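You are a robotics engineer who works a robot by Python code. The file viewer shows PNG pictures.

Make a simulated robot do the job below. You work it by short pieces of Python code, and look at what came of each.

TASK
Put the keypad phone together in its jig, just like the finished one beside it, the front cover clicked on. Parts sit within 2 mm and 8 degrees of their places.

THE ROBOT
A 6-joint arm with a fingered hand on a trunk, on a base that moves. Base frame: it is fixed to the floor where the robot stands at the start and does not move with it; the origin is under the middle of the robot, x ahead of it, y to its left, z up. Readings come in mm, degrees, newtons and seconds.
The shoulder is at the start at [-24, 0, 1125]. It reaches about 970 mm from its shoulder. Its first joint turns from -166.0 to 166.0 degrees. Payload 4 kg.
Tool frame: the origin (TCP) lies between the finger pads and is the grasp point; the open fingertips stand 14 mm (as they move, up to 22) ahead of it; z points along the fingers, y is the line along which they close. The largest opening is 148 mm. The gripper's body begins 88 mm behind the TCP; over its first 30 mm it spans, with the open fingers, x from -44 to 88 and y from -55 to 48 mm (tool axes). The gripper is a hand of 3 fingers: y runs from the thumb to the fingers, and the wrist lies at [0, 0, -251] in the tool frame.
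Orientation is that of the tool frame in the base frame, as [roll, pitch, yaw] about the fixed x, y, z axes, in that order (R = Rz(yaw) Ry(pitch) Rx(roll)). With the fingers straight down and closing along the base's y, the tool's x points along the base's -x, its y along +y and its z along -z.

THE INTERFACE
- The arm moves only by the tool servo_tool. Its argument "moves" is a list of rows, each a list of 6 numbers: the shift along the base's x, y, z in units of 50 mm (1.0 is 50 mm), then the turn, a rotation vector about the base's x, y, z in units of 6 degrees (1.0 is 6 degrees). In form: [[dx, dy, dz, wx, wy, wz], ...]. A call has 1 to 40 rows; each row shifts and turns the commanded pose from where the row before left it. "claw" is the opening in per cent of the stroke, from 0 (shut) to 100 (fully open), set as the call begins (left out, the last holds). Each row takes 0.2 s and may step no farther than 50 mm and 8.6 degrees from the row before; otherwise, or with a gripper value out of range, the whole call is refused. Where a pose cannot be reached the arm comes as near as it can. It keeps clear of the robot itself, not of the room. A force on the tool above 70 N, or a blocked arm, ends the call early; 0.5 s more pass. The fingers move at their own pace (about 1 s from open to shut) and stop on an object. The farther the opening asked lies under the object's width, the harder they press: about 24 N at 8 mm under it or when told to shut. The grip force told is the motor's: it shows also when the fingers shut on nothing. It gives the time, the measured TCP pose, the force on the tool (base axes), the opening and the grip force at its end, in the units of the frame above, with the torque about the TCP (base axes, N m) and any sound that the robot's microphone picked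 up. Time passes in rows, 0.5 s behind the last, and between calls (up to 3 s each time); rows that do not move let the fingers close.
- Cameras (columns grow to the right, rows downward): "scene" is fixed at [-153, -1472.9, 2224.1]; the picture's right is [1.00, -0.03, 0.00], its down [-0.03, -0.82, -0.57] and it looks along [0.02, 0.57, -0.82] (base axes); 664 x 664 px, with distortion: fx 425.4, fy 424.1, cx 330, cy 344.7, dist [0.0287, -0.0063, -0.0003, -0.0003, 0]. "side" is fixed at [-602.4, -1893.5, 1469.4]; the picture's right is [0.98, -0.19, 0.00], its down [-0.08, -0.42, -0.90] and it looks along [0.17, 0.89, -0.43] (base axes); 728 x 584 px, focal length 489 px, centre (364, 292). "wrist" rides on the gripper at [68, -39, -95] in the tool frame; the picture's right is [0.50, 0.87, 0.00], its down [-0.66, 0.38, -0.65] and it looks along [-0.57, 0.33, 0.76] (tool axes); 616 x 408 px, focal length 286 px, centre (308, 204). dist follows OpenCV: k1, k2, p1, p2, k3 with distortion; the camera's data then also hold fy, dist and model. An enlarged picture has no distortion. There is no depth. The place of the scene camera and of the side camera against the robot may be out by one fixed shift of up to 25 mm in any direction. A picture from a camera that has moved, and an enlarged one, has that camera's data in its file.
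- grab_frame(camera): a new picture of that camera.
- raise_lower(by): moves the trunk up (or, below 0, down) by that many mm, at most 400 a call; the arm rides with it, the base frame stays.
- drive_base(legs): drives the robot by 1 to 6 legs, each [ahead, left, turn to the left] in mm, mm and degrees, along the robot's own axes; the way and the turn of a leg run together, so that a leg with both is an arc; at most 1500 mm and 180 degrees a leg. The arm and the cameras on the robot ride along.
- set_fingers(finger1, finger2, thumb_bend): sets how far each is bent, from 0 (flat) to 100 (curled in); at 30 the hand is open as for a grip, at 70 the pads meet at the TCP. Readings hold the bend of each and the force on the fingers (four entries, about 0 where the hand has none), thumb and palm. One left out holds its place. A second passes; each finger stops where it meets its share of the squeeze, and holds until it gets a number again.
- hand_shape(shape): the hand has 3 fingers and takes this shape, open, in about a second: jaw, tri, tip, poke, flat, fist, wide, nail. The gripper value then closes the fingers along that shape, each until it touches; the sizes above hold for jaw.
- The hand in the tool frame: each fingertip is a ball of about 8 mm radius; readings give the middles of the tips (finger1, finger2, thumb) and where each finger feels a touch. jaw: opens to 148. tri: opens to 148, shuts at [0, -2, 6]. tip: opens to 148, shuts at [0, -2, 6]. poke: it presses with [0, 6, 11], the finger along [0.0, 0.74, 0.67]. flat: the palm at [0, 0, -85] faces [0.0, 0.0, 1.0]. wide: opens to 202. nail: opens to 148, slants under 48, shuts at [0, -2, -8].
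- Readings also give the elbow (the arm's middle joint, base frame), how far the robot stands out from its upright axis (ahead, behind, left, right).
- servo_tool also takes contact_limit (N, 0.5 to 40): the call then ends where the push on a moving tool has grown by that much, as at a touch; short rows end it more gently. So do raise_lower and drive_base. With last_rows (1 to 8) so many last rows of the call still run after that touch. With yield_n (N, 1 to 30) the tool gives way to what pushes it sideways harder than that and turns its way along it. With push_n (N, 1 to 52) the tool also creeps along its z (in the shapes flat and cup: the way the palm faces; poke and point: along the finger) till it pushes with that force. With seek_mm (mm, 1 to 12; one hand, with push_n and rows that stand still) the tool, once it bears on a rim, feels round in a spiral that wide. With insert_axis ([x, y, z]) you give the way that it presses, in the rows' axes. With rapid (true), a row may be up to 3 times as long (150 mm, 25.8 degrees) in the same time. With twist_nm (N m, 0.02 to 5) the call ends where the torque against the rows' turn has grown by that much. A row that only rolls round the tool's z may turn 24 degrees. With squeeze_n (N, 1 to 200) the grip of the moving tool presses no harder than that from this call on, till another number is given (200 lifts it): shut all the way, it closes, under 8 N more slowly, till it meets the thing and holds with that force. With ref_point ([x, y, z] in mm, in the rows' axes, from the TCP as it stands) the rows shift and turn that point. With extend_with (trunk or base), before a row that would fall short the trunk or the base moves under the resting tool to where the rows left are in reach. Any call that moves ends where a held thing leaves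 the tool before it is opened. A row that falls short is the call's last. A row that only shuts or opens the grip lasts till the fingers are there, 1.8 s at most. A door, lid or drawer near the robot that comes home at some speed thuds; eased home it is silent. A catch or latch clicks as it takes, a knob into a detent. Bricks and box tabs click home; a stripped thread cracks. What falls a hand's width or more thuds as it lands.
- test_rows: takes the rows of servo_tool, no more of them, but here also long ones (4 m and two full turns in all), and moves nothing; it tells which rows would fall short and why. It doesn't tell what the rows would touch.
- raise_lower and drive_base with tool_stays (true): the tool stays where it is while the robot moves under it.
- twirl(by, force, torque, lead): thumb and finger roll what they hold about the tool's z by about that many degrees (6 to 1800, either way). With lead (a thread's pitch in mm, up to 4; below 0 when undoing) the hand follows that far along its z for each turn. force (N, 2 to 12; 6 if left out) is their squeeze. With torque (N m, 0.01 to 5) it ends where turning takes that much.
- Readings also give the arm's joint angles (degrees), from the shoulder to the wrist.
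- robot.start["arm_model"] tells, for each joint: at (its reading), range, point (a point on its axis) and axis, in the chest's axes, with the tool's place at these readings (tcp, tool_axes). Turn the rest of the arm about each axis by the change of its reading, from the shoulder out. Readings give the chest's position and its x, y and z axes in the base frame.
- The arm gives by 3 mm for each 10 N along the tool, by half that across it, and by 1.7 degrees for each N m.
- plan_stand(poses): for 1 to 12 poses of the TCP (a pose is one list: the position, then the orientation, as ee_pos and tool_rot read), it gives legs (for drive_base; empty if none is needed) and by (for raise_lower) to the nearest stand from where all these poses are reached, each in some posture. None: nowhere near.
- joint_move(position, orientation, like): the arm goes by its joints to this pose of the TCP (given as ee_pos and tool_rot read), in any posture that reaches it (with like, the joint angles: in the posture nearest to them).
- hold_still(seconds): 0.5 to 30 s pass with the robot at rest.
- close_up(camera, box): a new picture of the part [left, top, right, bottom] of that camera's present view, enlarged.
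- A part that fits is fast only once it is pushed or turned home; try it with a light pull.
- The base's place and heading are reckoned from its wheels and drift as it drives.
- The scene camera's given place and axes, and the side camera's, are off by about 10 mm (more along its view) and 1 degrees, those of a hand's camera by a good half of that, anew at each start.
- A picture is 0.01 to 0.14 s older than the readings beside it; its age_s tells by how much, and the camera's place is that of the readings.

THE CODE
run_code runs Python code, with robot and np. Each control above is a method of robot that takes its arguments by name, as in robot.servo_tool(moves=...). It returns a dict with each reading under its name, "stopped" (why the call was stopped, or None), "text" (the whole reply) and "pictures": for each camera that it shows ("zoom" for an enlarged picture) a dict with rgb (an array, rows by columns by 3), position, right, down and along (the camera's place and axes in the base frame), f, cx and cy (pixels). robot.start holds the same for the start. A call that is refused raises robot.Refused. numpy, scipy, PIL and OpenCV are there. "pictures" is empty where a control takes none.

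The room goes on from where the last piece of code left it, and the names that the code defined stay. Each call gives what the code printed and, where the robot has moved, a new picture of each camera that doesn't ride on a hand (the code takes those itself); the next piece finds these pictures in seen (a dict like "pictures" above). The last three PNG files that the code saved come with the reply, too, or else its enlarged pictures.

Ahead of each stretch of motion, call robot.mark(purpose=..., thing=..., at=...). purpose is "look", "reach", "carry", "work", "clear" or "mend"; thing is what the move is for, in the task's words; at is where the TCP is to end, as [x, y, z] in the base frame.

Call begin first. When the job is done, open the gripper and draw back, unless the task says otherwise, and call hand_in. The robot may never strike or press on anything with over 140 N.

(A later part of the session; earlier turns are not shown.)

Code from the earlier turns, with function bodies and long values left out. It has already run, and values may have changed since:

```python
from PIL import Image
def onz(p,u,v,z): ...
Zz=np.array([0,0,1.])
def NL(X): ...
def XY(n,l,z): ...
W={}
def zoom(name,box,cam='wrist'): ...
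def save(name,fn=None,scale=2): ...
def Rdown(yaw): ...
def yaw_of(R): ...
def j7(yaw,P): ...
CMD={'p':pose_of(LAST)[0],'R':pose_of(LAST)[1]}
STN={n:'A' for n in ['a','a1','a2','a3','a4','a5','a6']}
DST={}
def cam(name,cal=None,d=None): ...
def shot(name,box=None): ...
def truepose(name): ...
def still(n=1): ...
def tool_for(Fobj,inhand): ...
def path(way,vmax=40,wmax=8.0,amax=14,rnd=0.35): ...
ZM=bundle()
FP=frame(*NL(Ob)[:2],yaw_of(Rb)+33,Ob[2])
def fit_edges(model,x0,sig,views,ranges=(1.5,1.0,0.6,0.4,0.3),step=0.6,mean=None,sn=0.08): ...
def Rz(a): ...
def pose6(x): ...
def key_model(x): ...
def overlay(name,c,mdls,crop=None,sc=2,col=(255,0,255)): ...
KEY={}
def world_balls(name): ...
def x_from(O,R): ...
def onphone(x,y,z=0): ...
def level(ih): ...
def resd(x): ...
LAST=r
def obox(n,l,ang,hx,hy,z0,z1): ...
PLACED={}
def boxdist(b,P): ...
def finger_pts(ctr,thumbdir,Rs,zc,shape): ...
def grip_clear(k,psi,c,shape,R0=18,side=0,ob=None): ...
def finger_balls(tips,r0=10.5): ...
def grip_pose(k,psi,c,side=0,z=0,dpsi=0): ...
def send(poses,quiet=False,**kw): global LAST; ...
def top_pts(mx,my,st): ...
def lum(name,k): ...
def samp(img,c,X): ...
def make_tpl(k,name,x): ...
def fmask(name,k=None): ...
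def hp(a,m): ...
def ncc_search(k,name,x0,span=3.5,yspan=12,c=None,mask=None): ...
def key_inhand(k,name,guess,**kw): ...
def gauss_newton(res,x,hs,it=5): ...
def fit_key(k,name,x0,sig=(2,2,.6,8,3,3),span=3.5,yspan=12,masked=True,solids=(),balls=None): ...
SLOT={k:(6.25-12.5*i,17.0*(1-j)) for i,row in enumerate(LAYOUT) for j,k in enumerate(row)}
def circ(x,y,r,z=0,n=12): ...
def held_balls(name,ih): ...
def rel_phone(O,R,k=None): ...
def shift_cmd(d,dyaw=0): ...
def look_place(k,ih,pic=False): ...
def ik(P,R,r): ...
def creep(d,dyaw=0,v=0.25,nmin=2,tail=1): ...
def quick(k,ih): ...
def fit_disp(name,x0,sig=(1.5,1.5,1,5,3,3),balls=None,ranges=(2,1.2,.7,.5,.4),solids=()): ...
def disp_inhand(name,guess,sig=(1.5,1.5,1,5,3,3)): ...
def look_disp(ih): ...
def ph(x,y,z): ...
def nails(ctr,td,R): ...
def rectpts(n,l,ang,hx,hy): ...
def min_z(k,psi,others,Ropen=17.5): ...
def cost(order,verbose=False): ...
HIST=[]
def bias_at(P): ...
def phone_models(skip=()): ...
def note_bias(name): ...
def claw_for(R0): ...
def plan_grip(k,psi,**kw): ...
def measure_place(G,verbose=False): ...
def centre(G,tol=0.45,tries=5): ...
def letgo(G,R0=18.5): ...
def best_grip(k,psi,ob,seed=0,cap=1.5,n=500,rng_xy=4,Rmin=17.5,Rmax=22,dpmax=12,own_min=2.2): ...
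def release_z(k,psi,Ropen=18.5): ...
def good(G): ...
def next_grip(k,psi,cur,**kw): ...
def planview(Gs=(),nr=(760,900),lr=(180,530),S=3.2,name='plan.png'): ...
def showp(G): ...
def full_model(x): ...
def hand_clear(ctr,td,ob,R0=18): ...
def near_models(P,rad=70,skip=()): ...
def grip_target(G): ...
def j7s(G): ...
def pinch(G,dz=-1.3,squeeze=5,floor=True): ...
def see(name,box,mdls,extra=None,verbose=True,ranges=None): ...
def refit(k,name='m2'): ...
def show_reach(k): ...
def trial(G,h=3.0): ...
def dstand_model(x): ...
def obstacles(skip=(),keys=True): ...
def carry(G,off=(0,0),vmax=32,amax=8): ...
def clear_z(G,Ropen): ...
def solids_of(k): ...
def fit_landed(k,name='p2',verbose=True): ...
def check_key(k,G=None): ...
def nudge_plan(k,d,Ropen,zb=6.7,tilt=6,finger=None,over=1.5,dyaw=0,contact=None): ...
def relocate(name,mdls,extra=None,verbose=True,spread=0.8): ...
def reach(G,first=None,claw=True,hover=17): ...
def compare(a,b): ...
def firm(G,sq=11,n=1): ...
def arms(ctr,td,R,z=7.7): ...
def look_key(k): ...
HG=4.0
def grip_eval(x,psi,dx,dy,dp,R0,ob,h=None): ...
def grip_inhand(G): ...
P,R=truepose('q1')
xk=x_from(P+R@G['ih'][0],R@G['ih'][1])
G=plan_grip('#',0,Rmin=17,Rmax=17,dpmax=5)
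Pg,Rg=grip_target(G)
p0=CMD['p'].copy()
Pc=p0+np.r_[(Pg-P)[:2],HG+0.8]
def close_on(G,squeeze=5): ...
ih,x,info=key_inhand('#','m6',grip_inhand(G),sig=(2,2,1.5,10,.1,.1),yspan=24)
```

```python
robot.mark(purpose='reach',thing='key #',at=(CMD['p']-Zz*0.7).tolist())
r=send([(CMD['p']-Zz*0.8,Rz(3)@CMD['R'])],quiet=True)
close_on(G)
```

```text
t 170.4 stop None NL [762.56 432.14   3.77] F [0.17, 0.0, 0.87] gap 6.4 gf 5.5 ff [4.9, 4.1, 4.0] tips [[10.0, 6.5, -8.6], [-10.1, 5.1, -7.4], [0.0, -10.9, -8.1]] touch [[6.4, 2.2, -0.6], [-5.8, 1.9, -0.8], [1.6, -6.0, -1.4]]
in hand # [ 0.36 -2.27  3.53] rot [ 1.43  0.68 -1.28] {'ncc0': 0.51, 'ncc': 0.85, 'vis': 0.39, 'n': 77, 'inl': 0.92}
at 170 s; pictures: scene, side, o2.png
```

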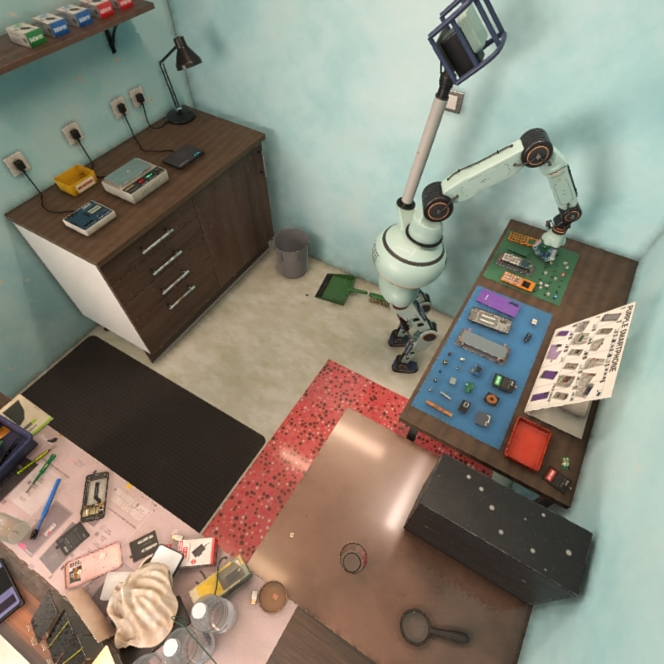

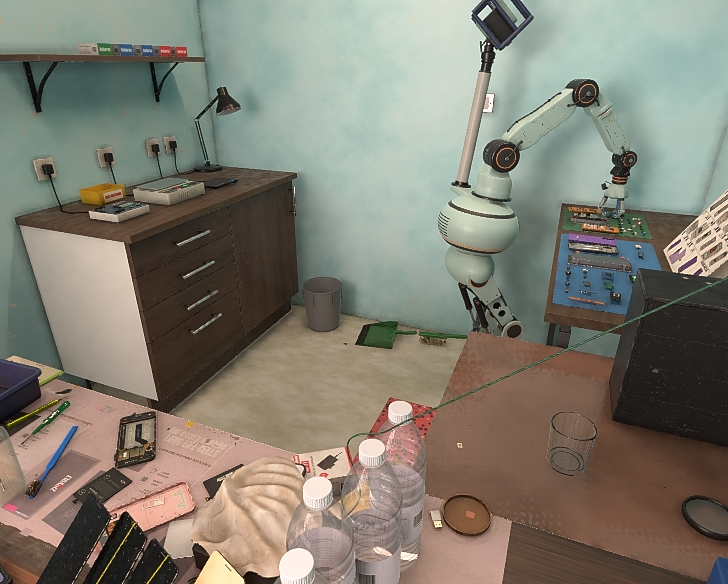

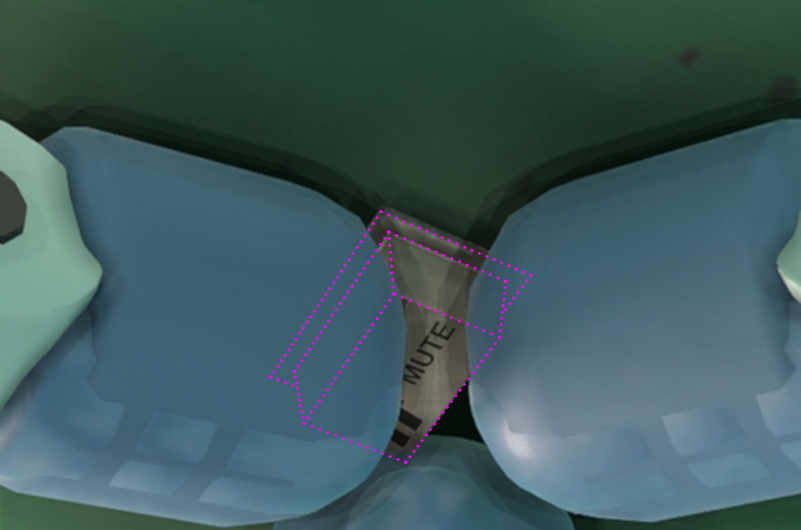

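```python
def trial(G,h=3.0):
    k=G['k'];robot.mark(purpose='carry',thing=f'key {k} into its pocket',at=onphone(*SLOT[k],6)[0].tolist())
    p0,R0=CMD['p'].copy(),CMD['R'];r=send([(p0+Zz*(h*.5),R0),(p0+Zz*h,R0)])
    shot('m4',[255,150,365,223]);DST['m4']=np.zeros(6)
    ih,x,info=key_inhand(k,'m4',G['ih'],sig=(2,2,.25,10,3,3),yspan=20);G['ih0']=G['ih'];G['ih']=ih;G['info']=info;compare('m3','m4')
G['zk']=3.7;trial(G)
```

```text
t 171.2 stop None NL [761.32 432.4    7.37] F [-0.7, 0.3, -0.4] gap 6.1 gf 4.5 ff [4.3, 3.8, 3.9] tips [[10.0, 6.5, -8.6], [-10.1, 5.1, -7.4], [0.0, -10.9, -8.1]] touch [[5.5, 1.9, -0.1], [-6.1, 1.3, -1.5], [1.5, -5.7, -0.8]]
in hand # [ 0.07 -2.51  3.71] rot [ 3.49 -1.19 -0.03] {'ncc0': 0.49, 'ncc': 0.86, 'vis': 0.37, 'n': 74, 'inl': 0.8}
at 171 s; pictures: scene, side, o3.png
```

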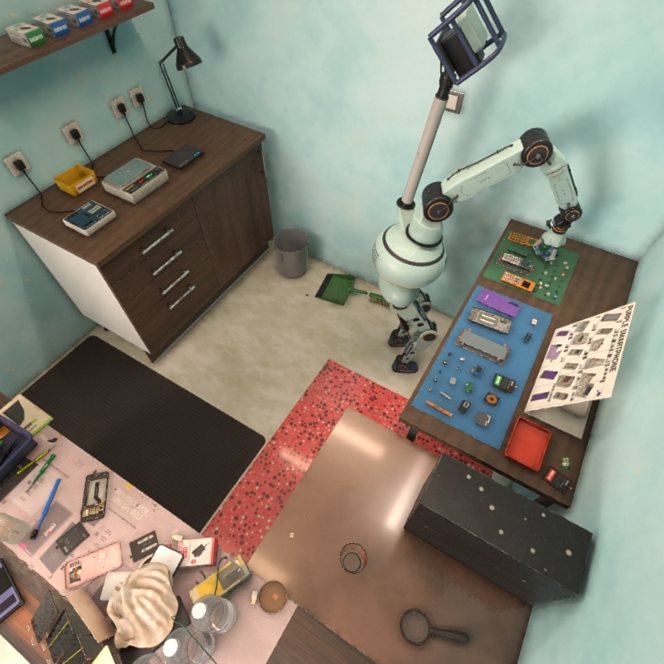

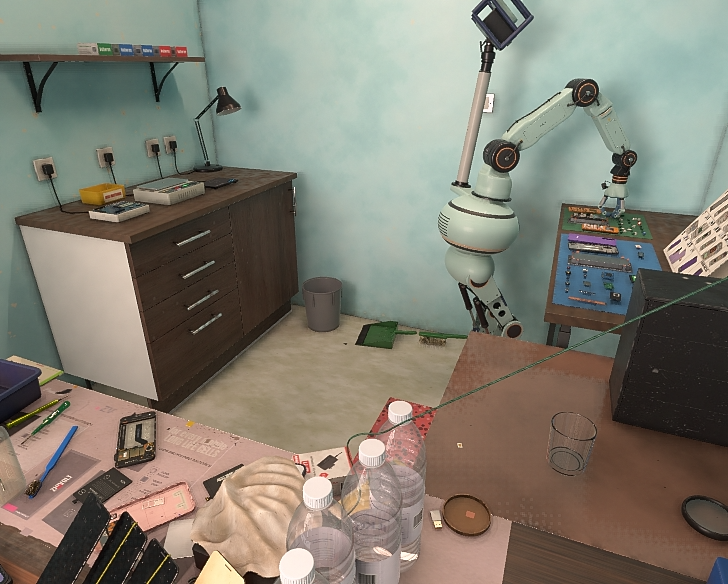

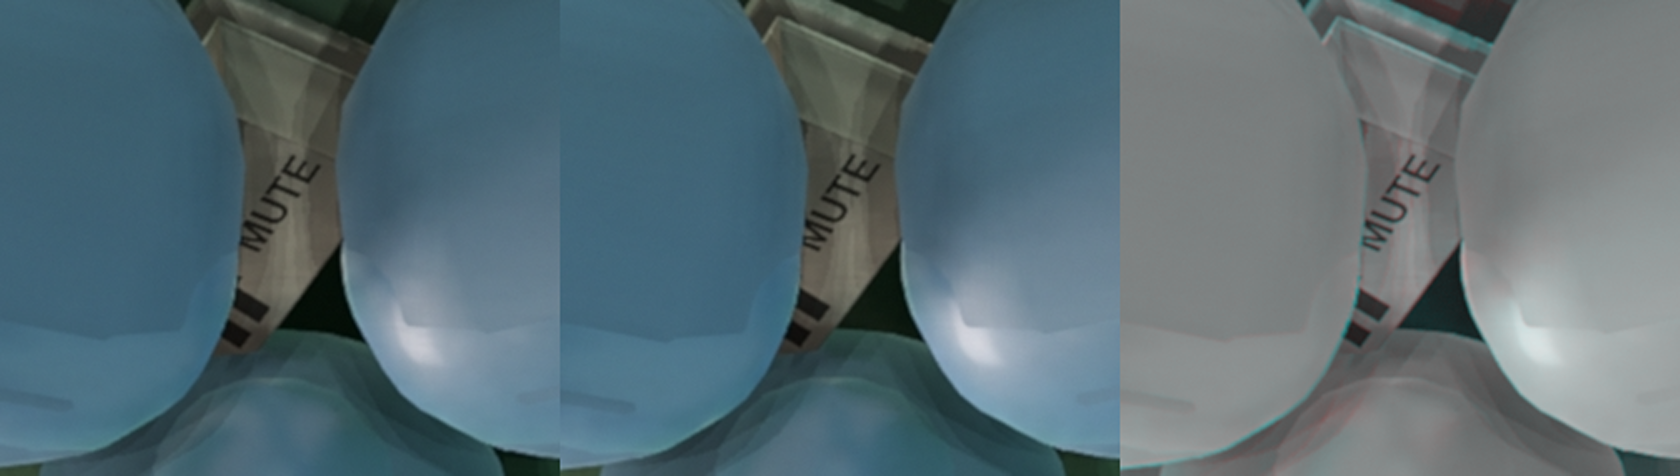

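```python
P0=CMD['p'].copy();Rk=CMD['R'];Pt,Rt=tool_for(onphone(*SLOT['#'],0),level(G['ih']))
print(j7(yaw_of(Rk),P0),j7(yaw_of(Rt),Pt))
r=send(path([(P0+XY(-8,0,0)-XY(0,0,0)+Zz*0.5,Rz(70)@Rk)],vmax=40,amax=15))
W['m3b']=W['m4'];shot('m4',[255,150,365,223]);DST['m4']=np.zeros(6)
ih,x,info=key_inhand('#','m4',G['ih'],sig=(2,2,.25,10,3,3),yspan=20);G['ih']=ih;compare('m3b','m4')
```

```text
23.585666971766017 -160.40508313151008
t 173.9 stop None NL [752.75 432.56   5.37] F [0.3, -0.6, 0.2] gap 6.7 gf 5.1 ff [4.4, 4.0, 4.2] tips [[10.0, 6.5, -8.6], [-8.3, 6.5, -7.6], [0.0, -10.9, -8.1]] touch [[7.0, 0.4, 0.2], [-5.6, 2.0, -0.9], [3.9, -6.3, -1.0]]
in hand # [ 0.4  -2.62  3.62] rot [ 0.41 -0.3  -1.42] {'ncc0': 0.53, 'ncc': 0.84, 'vis': 0.38, 'n': 71, 'inl': 0.87}
at 174 s; pictures: scene, side, o3.png
```

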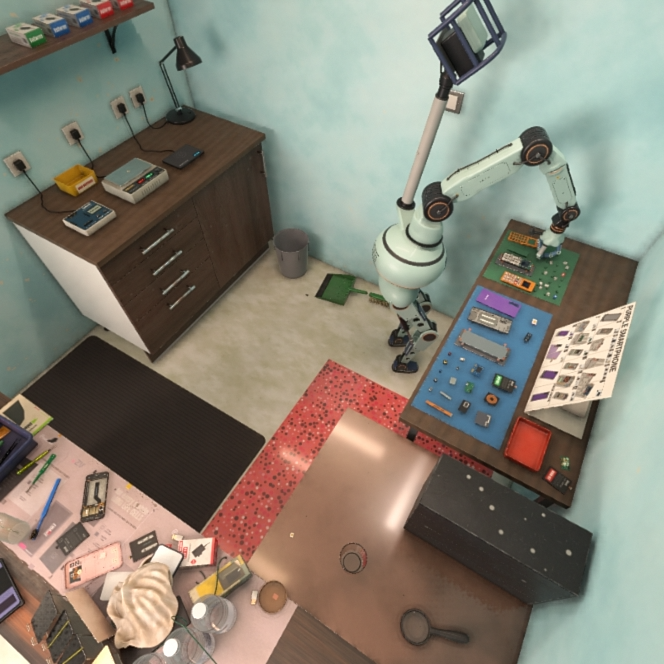

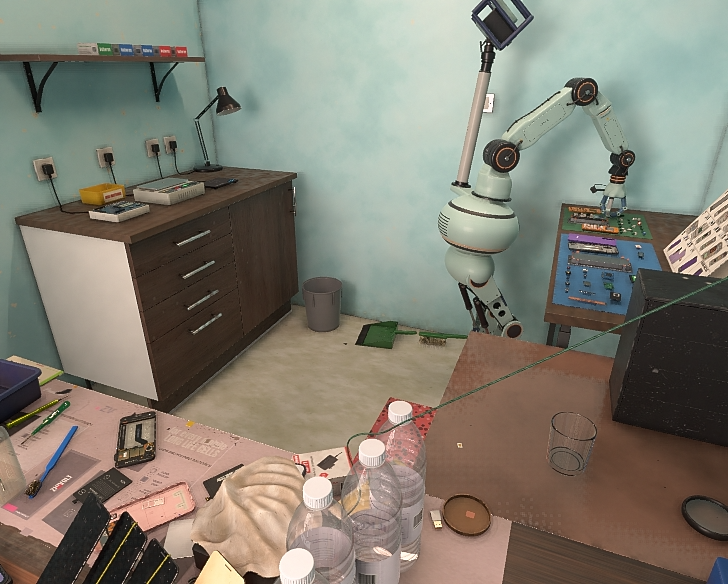

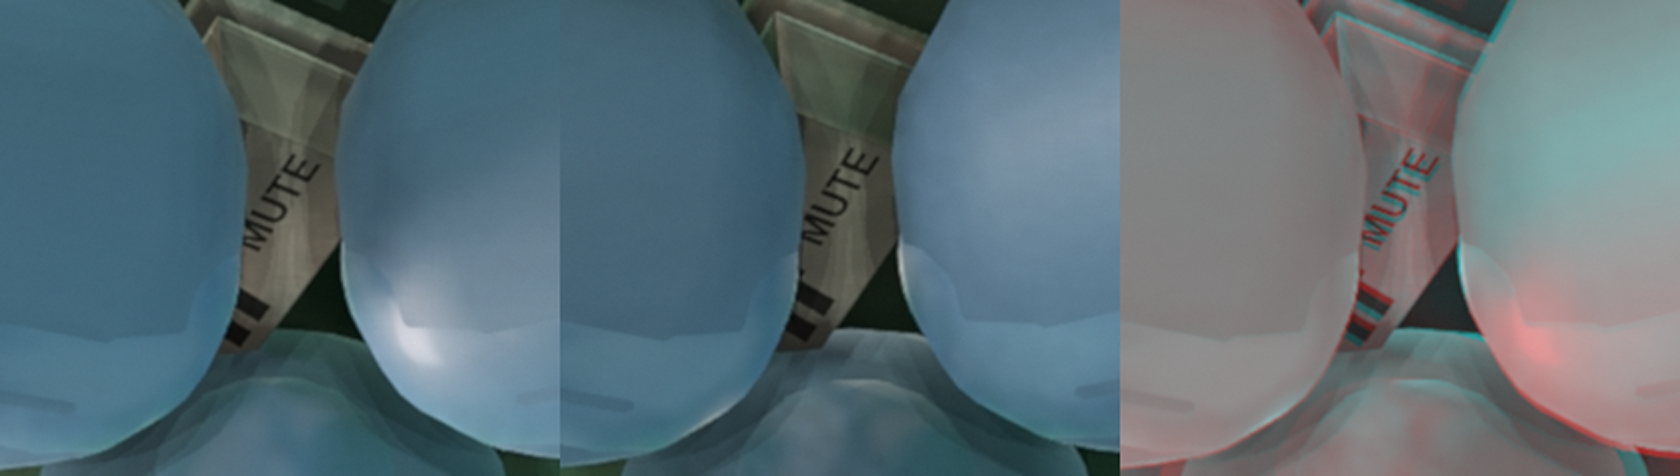

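```python
def clear_z(G,Ropen):
    k=G['k'];Pt,Rt=tool_for(onphone(*SLOT[k],0),level(G['ih']));c=FP[1].T@(Pt-FP[0]);u=FP[1].T@(-Rt[:,1]);td=np.degrees(np.arctan2(u[1],u[0]))
    A=np.vstack([arms(c[:2],td,R,8) for R in(11,12.7,(12.7+Ropen)/2,Ropen)]);Nn_=np.vstack([nails(c[:2],td,R) for R in(11,Ropen)]);z=1.9
    bs=[obox(*SLOT[o],0,3.9,6.15,0,6.2) for o in PLACED if o!=k]+[obox(34.8,0,0,18,22,0,2.5),obox(58.5,0,0,2.3,7,0,2.8)]
    for b in bs:
        while z<6.2 and (boxdist(b,A+[0,0,z]).min()<7.7 or boxdist(b,Nn_+[0,0,z]).min()<0.3): z+=0.2
    return max(z+0.7,G['zk']+2.7)
def carry(G,off=(0,0),vmax=40,amax=11):
    k=G['k'];z=G['zr']=clear_z(G,17);G['off']=np.array(off,float)
    Pt,Rt=tool_for(onphone(SLOT[k][0]+off[0],SLOT[k][1]+off[1],0),level(G['ih']));Pt[2]=FP[0][2]+z
    robot.mark(purpose='carry',thing=f'key {k} into its pocket',at=Pt.tolist())
    b=bias_at(Pt);Pc=Pt-b;p0=CMD['p'].copy();R0=CMD['R'];H=ZM+47-b[2]
    d=(Pc-p0)[:2];L=np.linalg.norm(d)
    poses=path([(np.r_[p0[:2]+d/L*min(10,max(0,L-130)*.2),H-2],R0),(np.r_[Pc[:2],H+1],Rt),(Pc+Zz*2,Rt)],vmax=vmax,amax=amax)
    r=send(poses+[(Pc+Zz*0.5,Rt)])
    if r['stopped']: return None
    return measure_place(G,True)
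def measure_place(G,verbose=False):
    k=G['k'];ih=G['ih']
    li=see('p1',[150,75,470,287],phone_models(),extra=lambda n:held_balls(n,ih),verbose=verbose);note_bias('p1')
    shot('p2',[255,150,365,223]);STN['p2']='p1'
    P,R=truepose('p2');x,info=fit_key(k,'p2',x_from(P+R@np.r_[ih[0][:2],G.get('zk',0.2)],R@level(ih)[1]),sig=(2,2,.3,10,2,2),span=2.5,yspan=12)
    O,Ro=pose6(x);G['ih']=(R.T@(O-P),R.T@Ro);e=rel_phone(O,Ro,k);G['e']=e;G['x']=x;G['tz']=(P-FP[0])[2]
    print('  key vs pocket',e,'| in hand',G['ih'][0],'ncc',info['ncc'],'loc',li['n'],li['inl'],'| ff',[LAST['finger forces'][i] for i in(0,1,4)],'Fz',LAST['contact_force'][2],'tz',round(G['tz'],1))
    return e,info,li
W['m3b']=W['m4']
if carry(G): compare('m3b','p2');showp(G)
```

```text
t 175.0 stop stopped in row 4: the held thing left the tool; the commanded pose is now the measured one NL [747.61 429.46  25.57] F [-0.8, -0.8, -0.4] gap 0.1 gf 5.9 ff [0.1, 0.0, 0.0] tips [[6.6, 4.5, -6.4], [-5.8, 3.7, -7.4], [1.1, -8.5, -6.9]] touch None
at 175 s; pictures: scene, side
```

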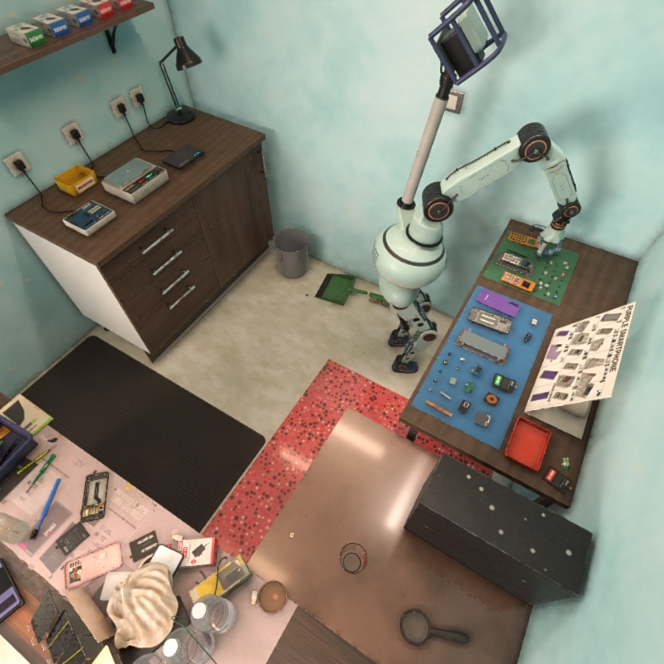

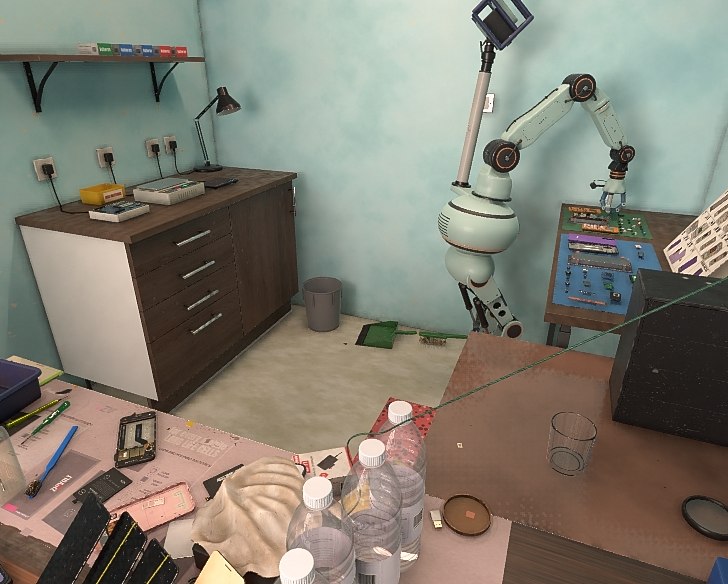

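```python
print(LAST['text'][:300])
shot('d1',[100,40,520,318]);DST['d1']=np.r_[0.3,0.8,-0.3,0,0,0]
Image.fromarray(overlay('d1',cam('d1'),near_models(CMD['p'],rad=100,skip=('#',)),sc=1.8)).save('o1.png')
zoom('z1',[525,225,575,275],'scene');save('z1',scale=0.7)
```

```text
t: 175.0
ee_pos: [860.3, -49.2, 877.3]
tool_rot: [179.6, 0.1, 130.1]
contact_force: [-0.8, -0.8, -0.4]
moment: [0.02, 0.04, 0.0]
finger_gap: 0.1
gripper_force: 5.9
shape: nail
bend: [74.0, 74.0, 64.0]
finger forces: [0.1, 0.0, 0.0, 0.0, 0.0, 0.1]
fingertips: [[6.6, 4.5, -6.4], [-5.8, 3.7, -7.4], [1.
at 175 s; pictures: o1.png, z1.png
```

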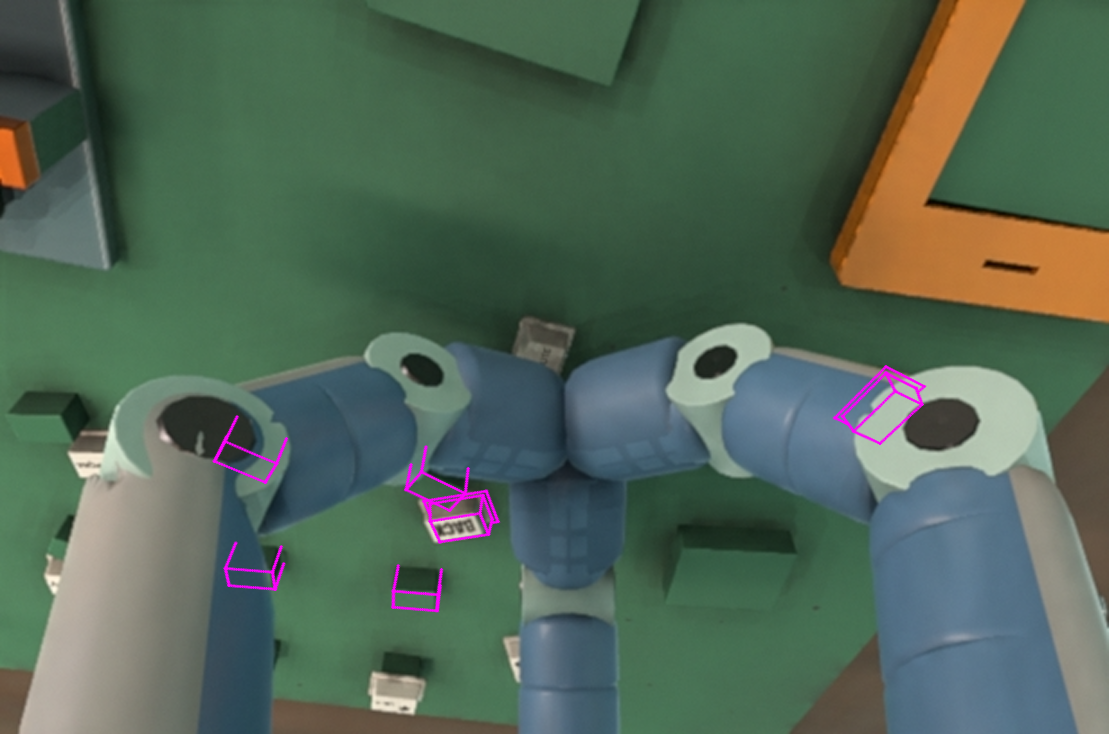

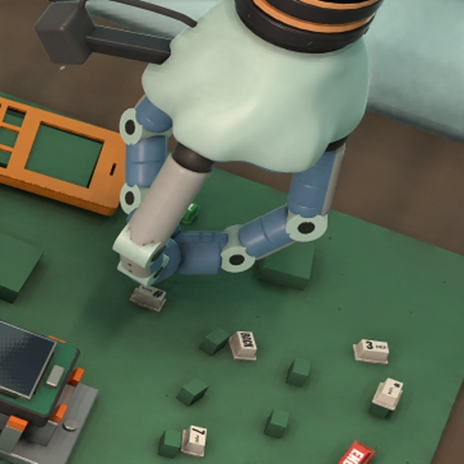

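```python
c=cam('d1');print(NL(onz(c,545/1.8,338/1.8,ZM+3)))
g0=NL(onz(c,545/1.8,324/1.8,ZM+1));e=NL(onz(c,574/1.8,328/1.8,ZM+1))-NL(onz(c,519/1.8,319/1.8,ZM+1));yw=np.degrees(np.arctan2(e[1],e[0]));print(g0,yw,KEY['#'])
best=None
for y0 in (yw,yw+180):
    for sgn in (1,-1):
        ctr=g0[:2]+sgn*7.5*np.array([-np.sin(np.radians(y0)),np.cos(np.radians(y0))])
        if (XY(*ctr,ZM)-c['position'])[:2]@c['along'][:2]>(XY(*g0)-c['position'])[:2]@c['along'][:2]: print(ctr,y0)
```

```text
[746.03 423.91 854.33]
[744.2  423.5  852.33] 91.62481457548235 [758.54 432.53 851.33 184.48   0.     0.  ]
[751.7  423.72] 91.62481457548235
[751.7  423.72] 271.62481457548233
at 175 s; pictures: none, as the robot has not moved
```

```python
KEY['#']=np.array([751.7,423.7,ZM,270,0,0.]);HG=3.3
G=plan_grip('#',0,Rmin=17,Rmax=17,dpmax=5)
P,R=truepose('d1');Pg,Rg=grip_target(G);d=Pg+Zz*15-P
robot.mark(purpose='mend',thing='key #',at=(Pg+Zz*HG).tolist())
r=send(path([(CMD['p']+d,Rg)],vmax=30,amax=12),claw=claw_for(17))
HIST[:]=[(p,b*0+np.array([0.,0,0])) for p,b in HIST[-3:]]
look_key('#');print(KEY['#'],HIST[-1])
```

```text
grip # 0 [ 0.  0.  0. 17.] own/pre/fin [5.6 9.  9. ] None J7 -64
t 176.5 stop None NL [750.76 426.26  16.27] F [-0.6, 0.1, 1.4] gap 17.3 gf 0.1 ff [0.0, 0.0, 0.1] tips [[14.9, 7.4, -8.6], [-14.4, 8.0, -8.4], [0.3, -17.1, -8.0]] touch None
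loc m1 n 105 inl 0.44 d [ 0.28  1.64 -1.46  0.16 -0.02 -0.19] | true-cmd [ 0.66 -0.49 -0.92]
# [-0.67  1.63 -0.01 -3.05 -0.   -0.  ] {'ncc0': 0.78, 'ncc': 0.98, 'vis': 1.0, 'n': 253, 'inl': 0.82}
key # moved [ 0.16 -0.05 -0.01 -0.41  0.   -0.  ] 1.0 201
[751.19 425.28 851.31 266.55  -0.    -0.01] (array([862.01, -50.02, 867.61]), array([ 0.66, -0.49, -0.92]))
at 176 s; pictures: scene, side, o1.png
```

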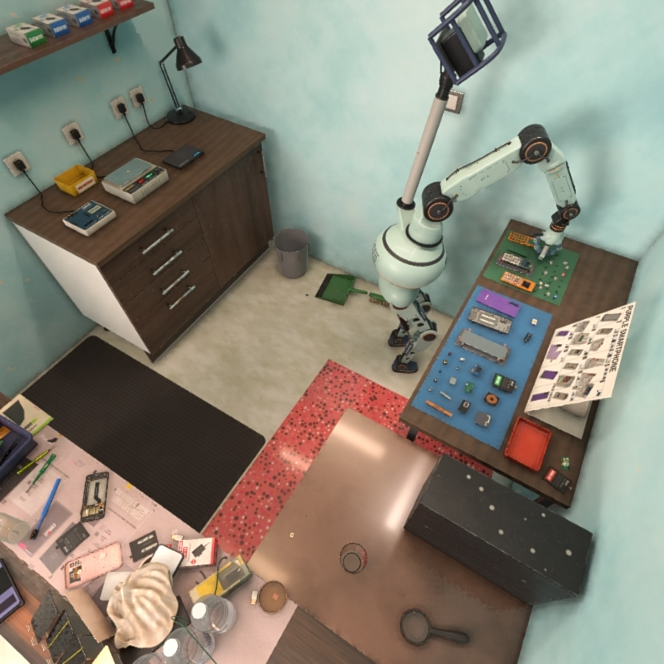

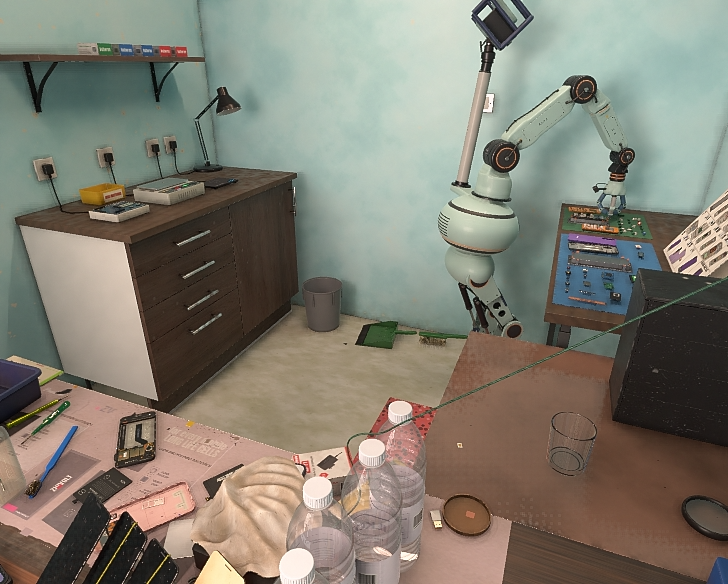

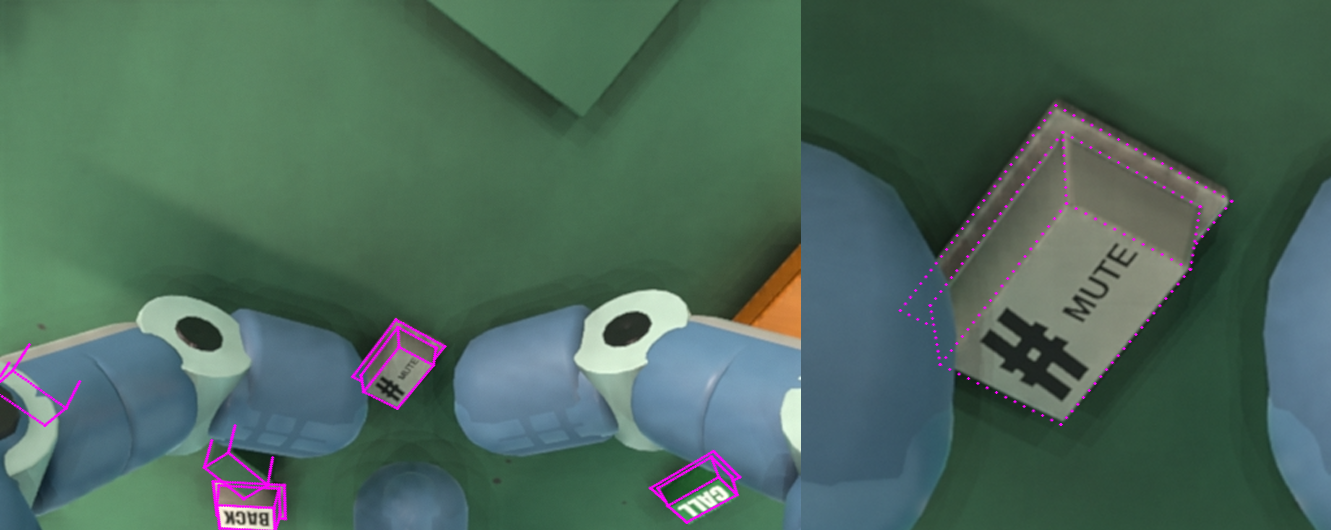

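```python
def descend(G):
    k=G['k'];Pg,Rg=grip_target(G);Pt,Rt=truepose('m1');x=KEY[k]
    xf,info=fit_edges(key_model,x,[3,3,1.0,4,.01,.01],[('m2',cam('m2'),world_balls('m2'))],ranges=(.5,.3,.3),step=.3)
    dk=(XY(*xf[:3])-XY(*x[:3]))*(0.6 if info['inl']>0.8 else 0);print('height from size',dk.round(2),info['inl'])
    b=Pt-CMD['p'];Pc=Pg+dk-b+Zz*HG;H=(CMD['p']-Pc)[2]
    return send([(Pc+Zz*h,Rg) for h in (H*.62,H*.25,H*.05,0)])
def creep_now(G,tag='m4'):
    if 'm4' in W: W['m3b']=W['m4']
    shot('m4',[255,150,365,223]);DST['m4']=np.zeros(6);t0,R0=G['ih0']
    ih,x,info=key_inhand(G['k'],'m4',(t0,R0),sig=(2,2,.01,10,3,3),yspan=12);G['ih']=ih;G['info']=info
    print('   apparent shift',(ih[0]-t0).round(2));compare('m3','m4')
robot.mark(purpose='reach',thing='key #',at=(grip_target(G)[0]+Zz*HG).tolist())
descend(G);close_on(G,4);G['ih0']=G['ih'];G['zk']=G['ih'][0][2]
robot.mark(purpose='carry',thing='key # into its pocket',at=onphone(*SLOT['#'],6)[0].tolist())
if min(LAST['finger forces'][i] for i in (0,1,4))>1.5:
    p0=CMD['p'].copy();send([(p0+Zz*h,CMD['R']) for h in (1,2.5,4,5)]);creep_now(G)
```

```text
height from size [ 0.48  0.   -0.7 ] 1.0
t 177.4 stop None NL [751.7  426.28   2.47] F [-0.8, 0.7, -0.6] gap 17.3 gf 0.0 ff [0.0, 0.0, 0.0] tips [[14.9, 7.4, -8.6], [-14.4, 8.0, -8.4], [0.3, -17.1, -8.0]] touch None
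t 178.8 stop None NL [751.84 426.25   2.97] F [0.22, 0.06, 1.03] gap 6.5 gf 2.5 ff [3.1, 3.0, 3.5] tips [[9.7, 6.2, -7.8], [-10.4, 5.8, -7.9], [0.2, -10.8, -8.3]] touch [[6.6, 2.4, -1.6], [-5.6, 2.2, -1.3], [-1.0, -5.9, -1.6]]
in hand # [ 0.67 -2.32  2.52] rot [ 0.35 -0.1   0.79] {'ncc0': 0.6, 'ncc': 0.9, 'vis': 0.39, 'n': 69, 'inl': 0.93}
t 180.0 stop None NL [751.57 427.03   8.27] F [-0.4, -1.9, 0.1] gap 6.5 gf 2.7 ff [2.5, 2.7, 2.7] tips [[9.7, 6.2, -7.8], [-10.4, 5.8, -7.9], [0.2, -10.8, -8.3]] touch [[6.5, 1.9, -1.2], [-5.7, 1.7, -0.8], [0.2, -5.9, -1.0]]
in hand # [ 1.07 -2.57  2.52] rot [-0.17  0.93 -0.78] {'ncc0': 0.55, 'ncc': 0.88, 'vis': 0.38, 'n': 74, 'inl': 0.96}
   apparent shift [ 0.4  -0.25  0.  ]
at 180 s; pictures: scene, side, o2.png, o3.png
```

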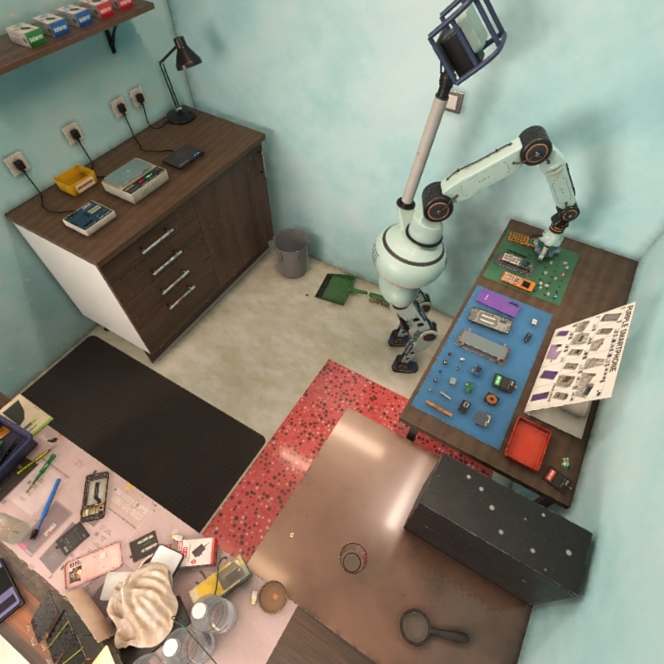

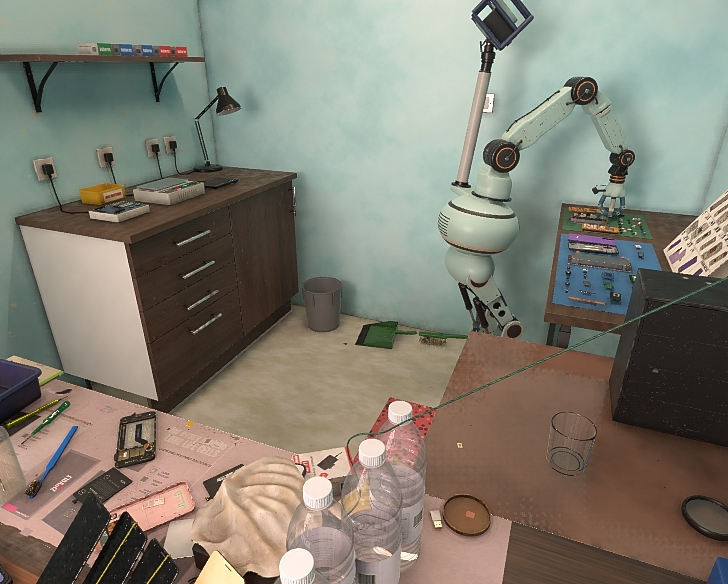

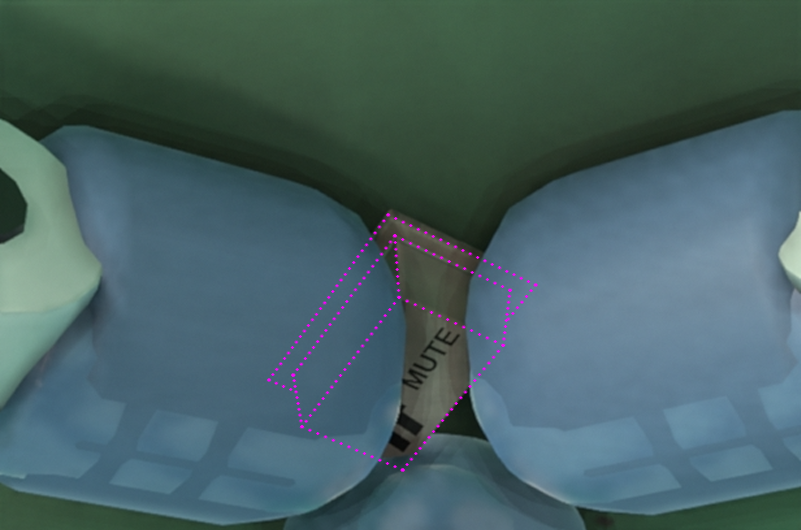

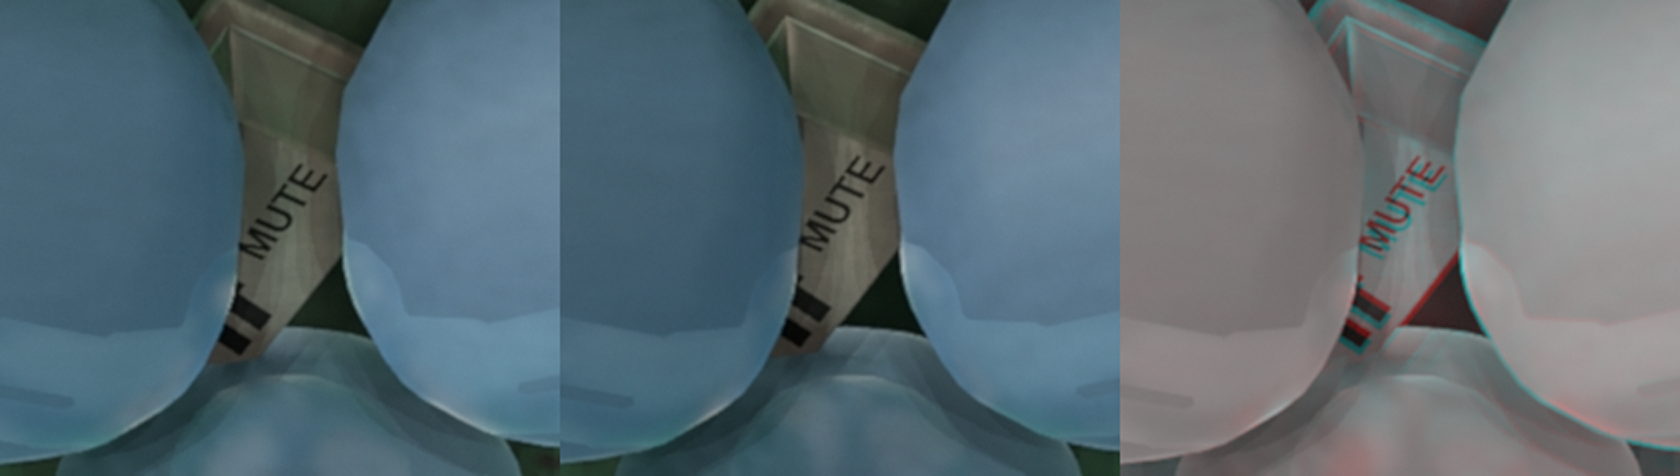

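```python
r=robot.hold_still(seconds=1.0);LAST=r;print(r['t'],r['finger forces'],r['touch'],r['gripper_force']);creep_now(G)
```

```text
181.0 [2.6, 2.6, 0.0, 0.1, 2.9, 0.1] [[6.0, 1.7, -0.5], [-7.0, 2.8, -0.9], [0.2, -6.3, -1.0]] 3.1
in hand # [ 1.05 -2.56  2.52] rot [-0.26  0.91 -0.81] {'ncc0': 0.55, 'ncc': 0.88, 'vis': 0.38, 'n': 72, 'inl': 0.95}
   apparent shift [ 0.38 -0.24  0.  ]
at 181 s; pictures: scene, side, o3.png
```

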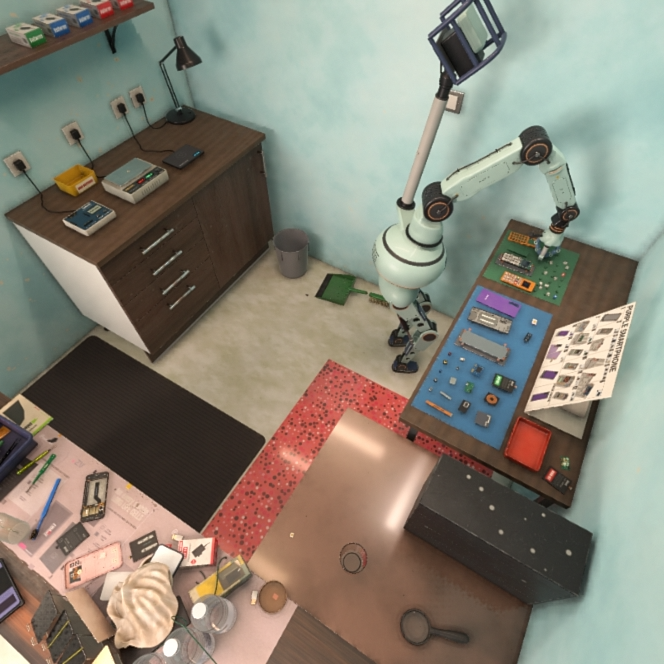

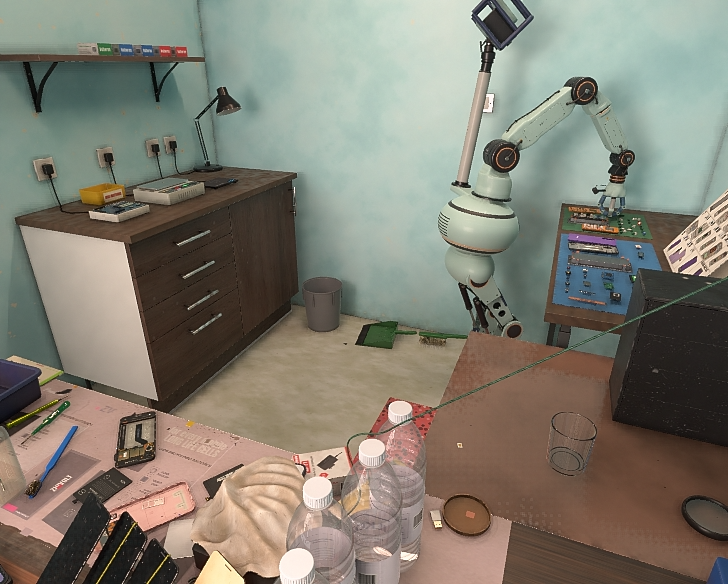

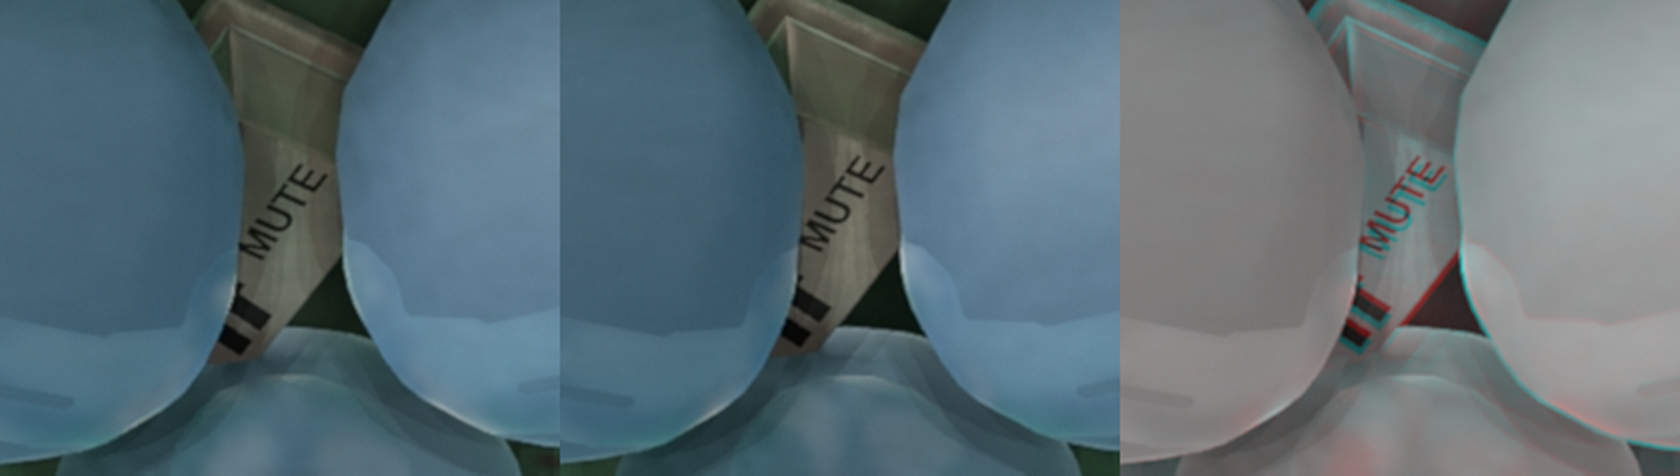

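```python
p0=CMD['p'].copy();send([(p0+Zz*h,CMD['R']) for h in (1.5,4.5,7.5,9)]);creep_now(G)
```

```text
t 182.1 stop None NL [750.15 428.13  17.37] F [-1.0, 0.0, 0.6] gap 5.5 gf 3.4 ff [2.5, 2.5, 2.0] tips [[10.0, 5.7, -8.2], [-10.6, 6.2, -7.3], [0.2, -10.8, -8.3]] touch [[5.9, 1.7, 0.4], [-6.0, 2.1, -0.1], [-3.1, -5.9, -0.3]]
in hand # [ 1.39 -3.08  2.52] rot [ 3.34  3.05 -0.16] {'ncc0': 0.47, 'ncc': 0.89, 'vis': 0.35, 'n': 75, 'inl': 0.91}
   apparent shift [ 0.72 -0.76 -0.  ]
at 182 s; pictures: scene, side, o3.png
```

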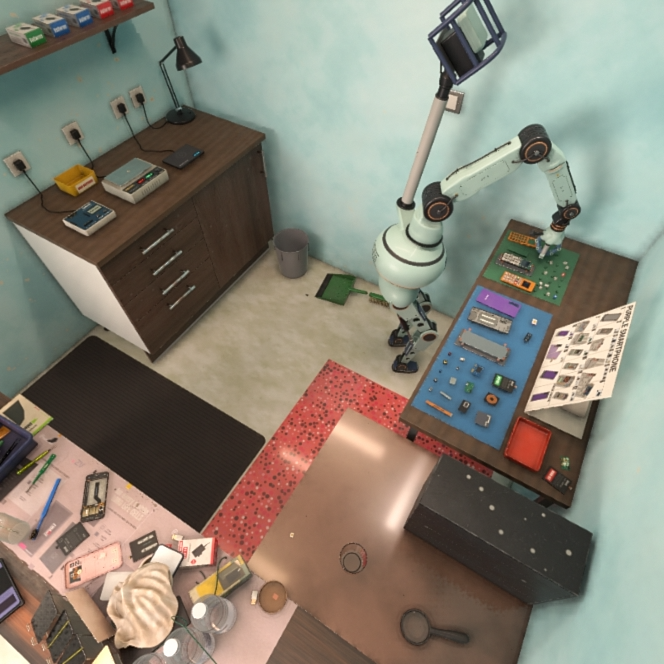

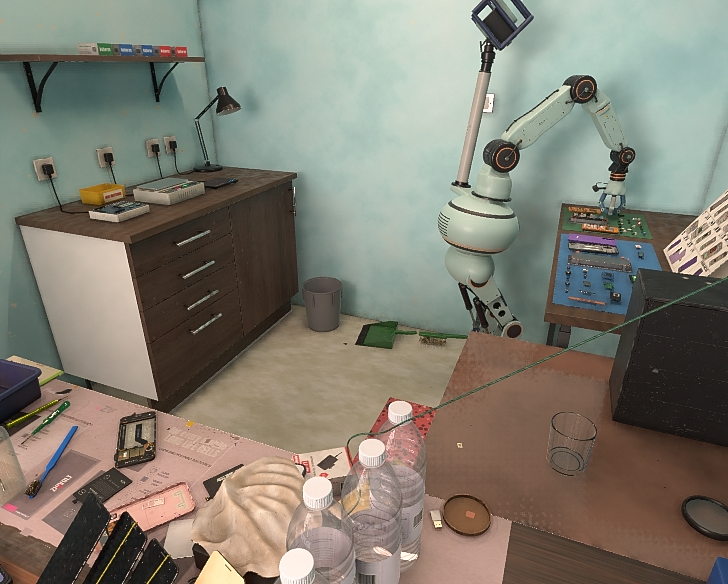

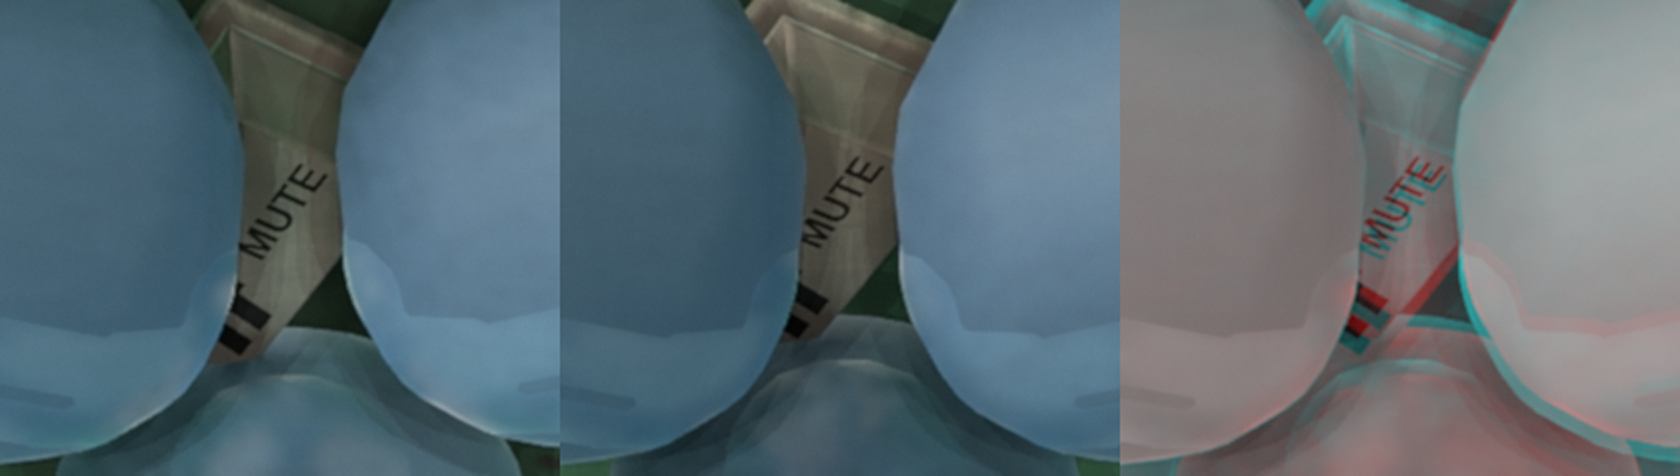

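```python
robot.mark(purpose='mend',thing='key #',at=(CMD['p']-Zz*11).tolist())
W['mA']=W['m4'];p0=CMD['p'].copy();send([(p0-Zz*h,CMD['R']) for h in (1.5,4.5,7.5,10,11)]);creep_now(G);compare('mA','m4')
```

```text
t 183.4 stop None NL [751.92 427.97   6.17] F [-0.4, -0.5, 0.5] gap 6.0 gf 3.2 ff [2.3, 2.9, 2.1] tips [[10.0, 5.7, -8.2], [-10.3, 5.0, -8.0], [0.0, -12.7, -7.7]] touch [[6.0, 1.2, 0.3], [-6.2, 0.4, -0.1], [-2.3, -5.7, 0.3]]
in hand # [ 1.44 -3.66  2.52] rot [ 3.31  0.8  -0.49] {'ncc0': 0.5, 'ncc': 0.86, 'vis': 0.36, 'n': 82, 'inl': 0.94}
   apparent shift [ 0.77 -1.34  0.  ]
at 183 s; pictures: scene, side, o3.png
```

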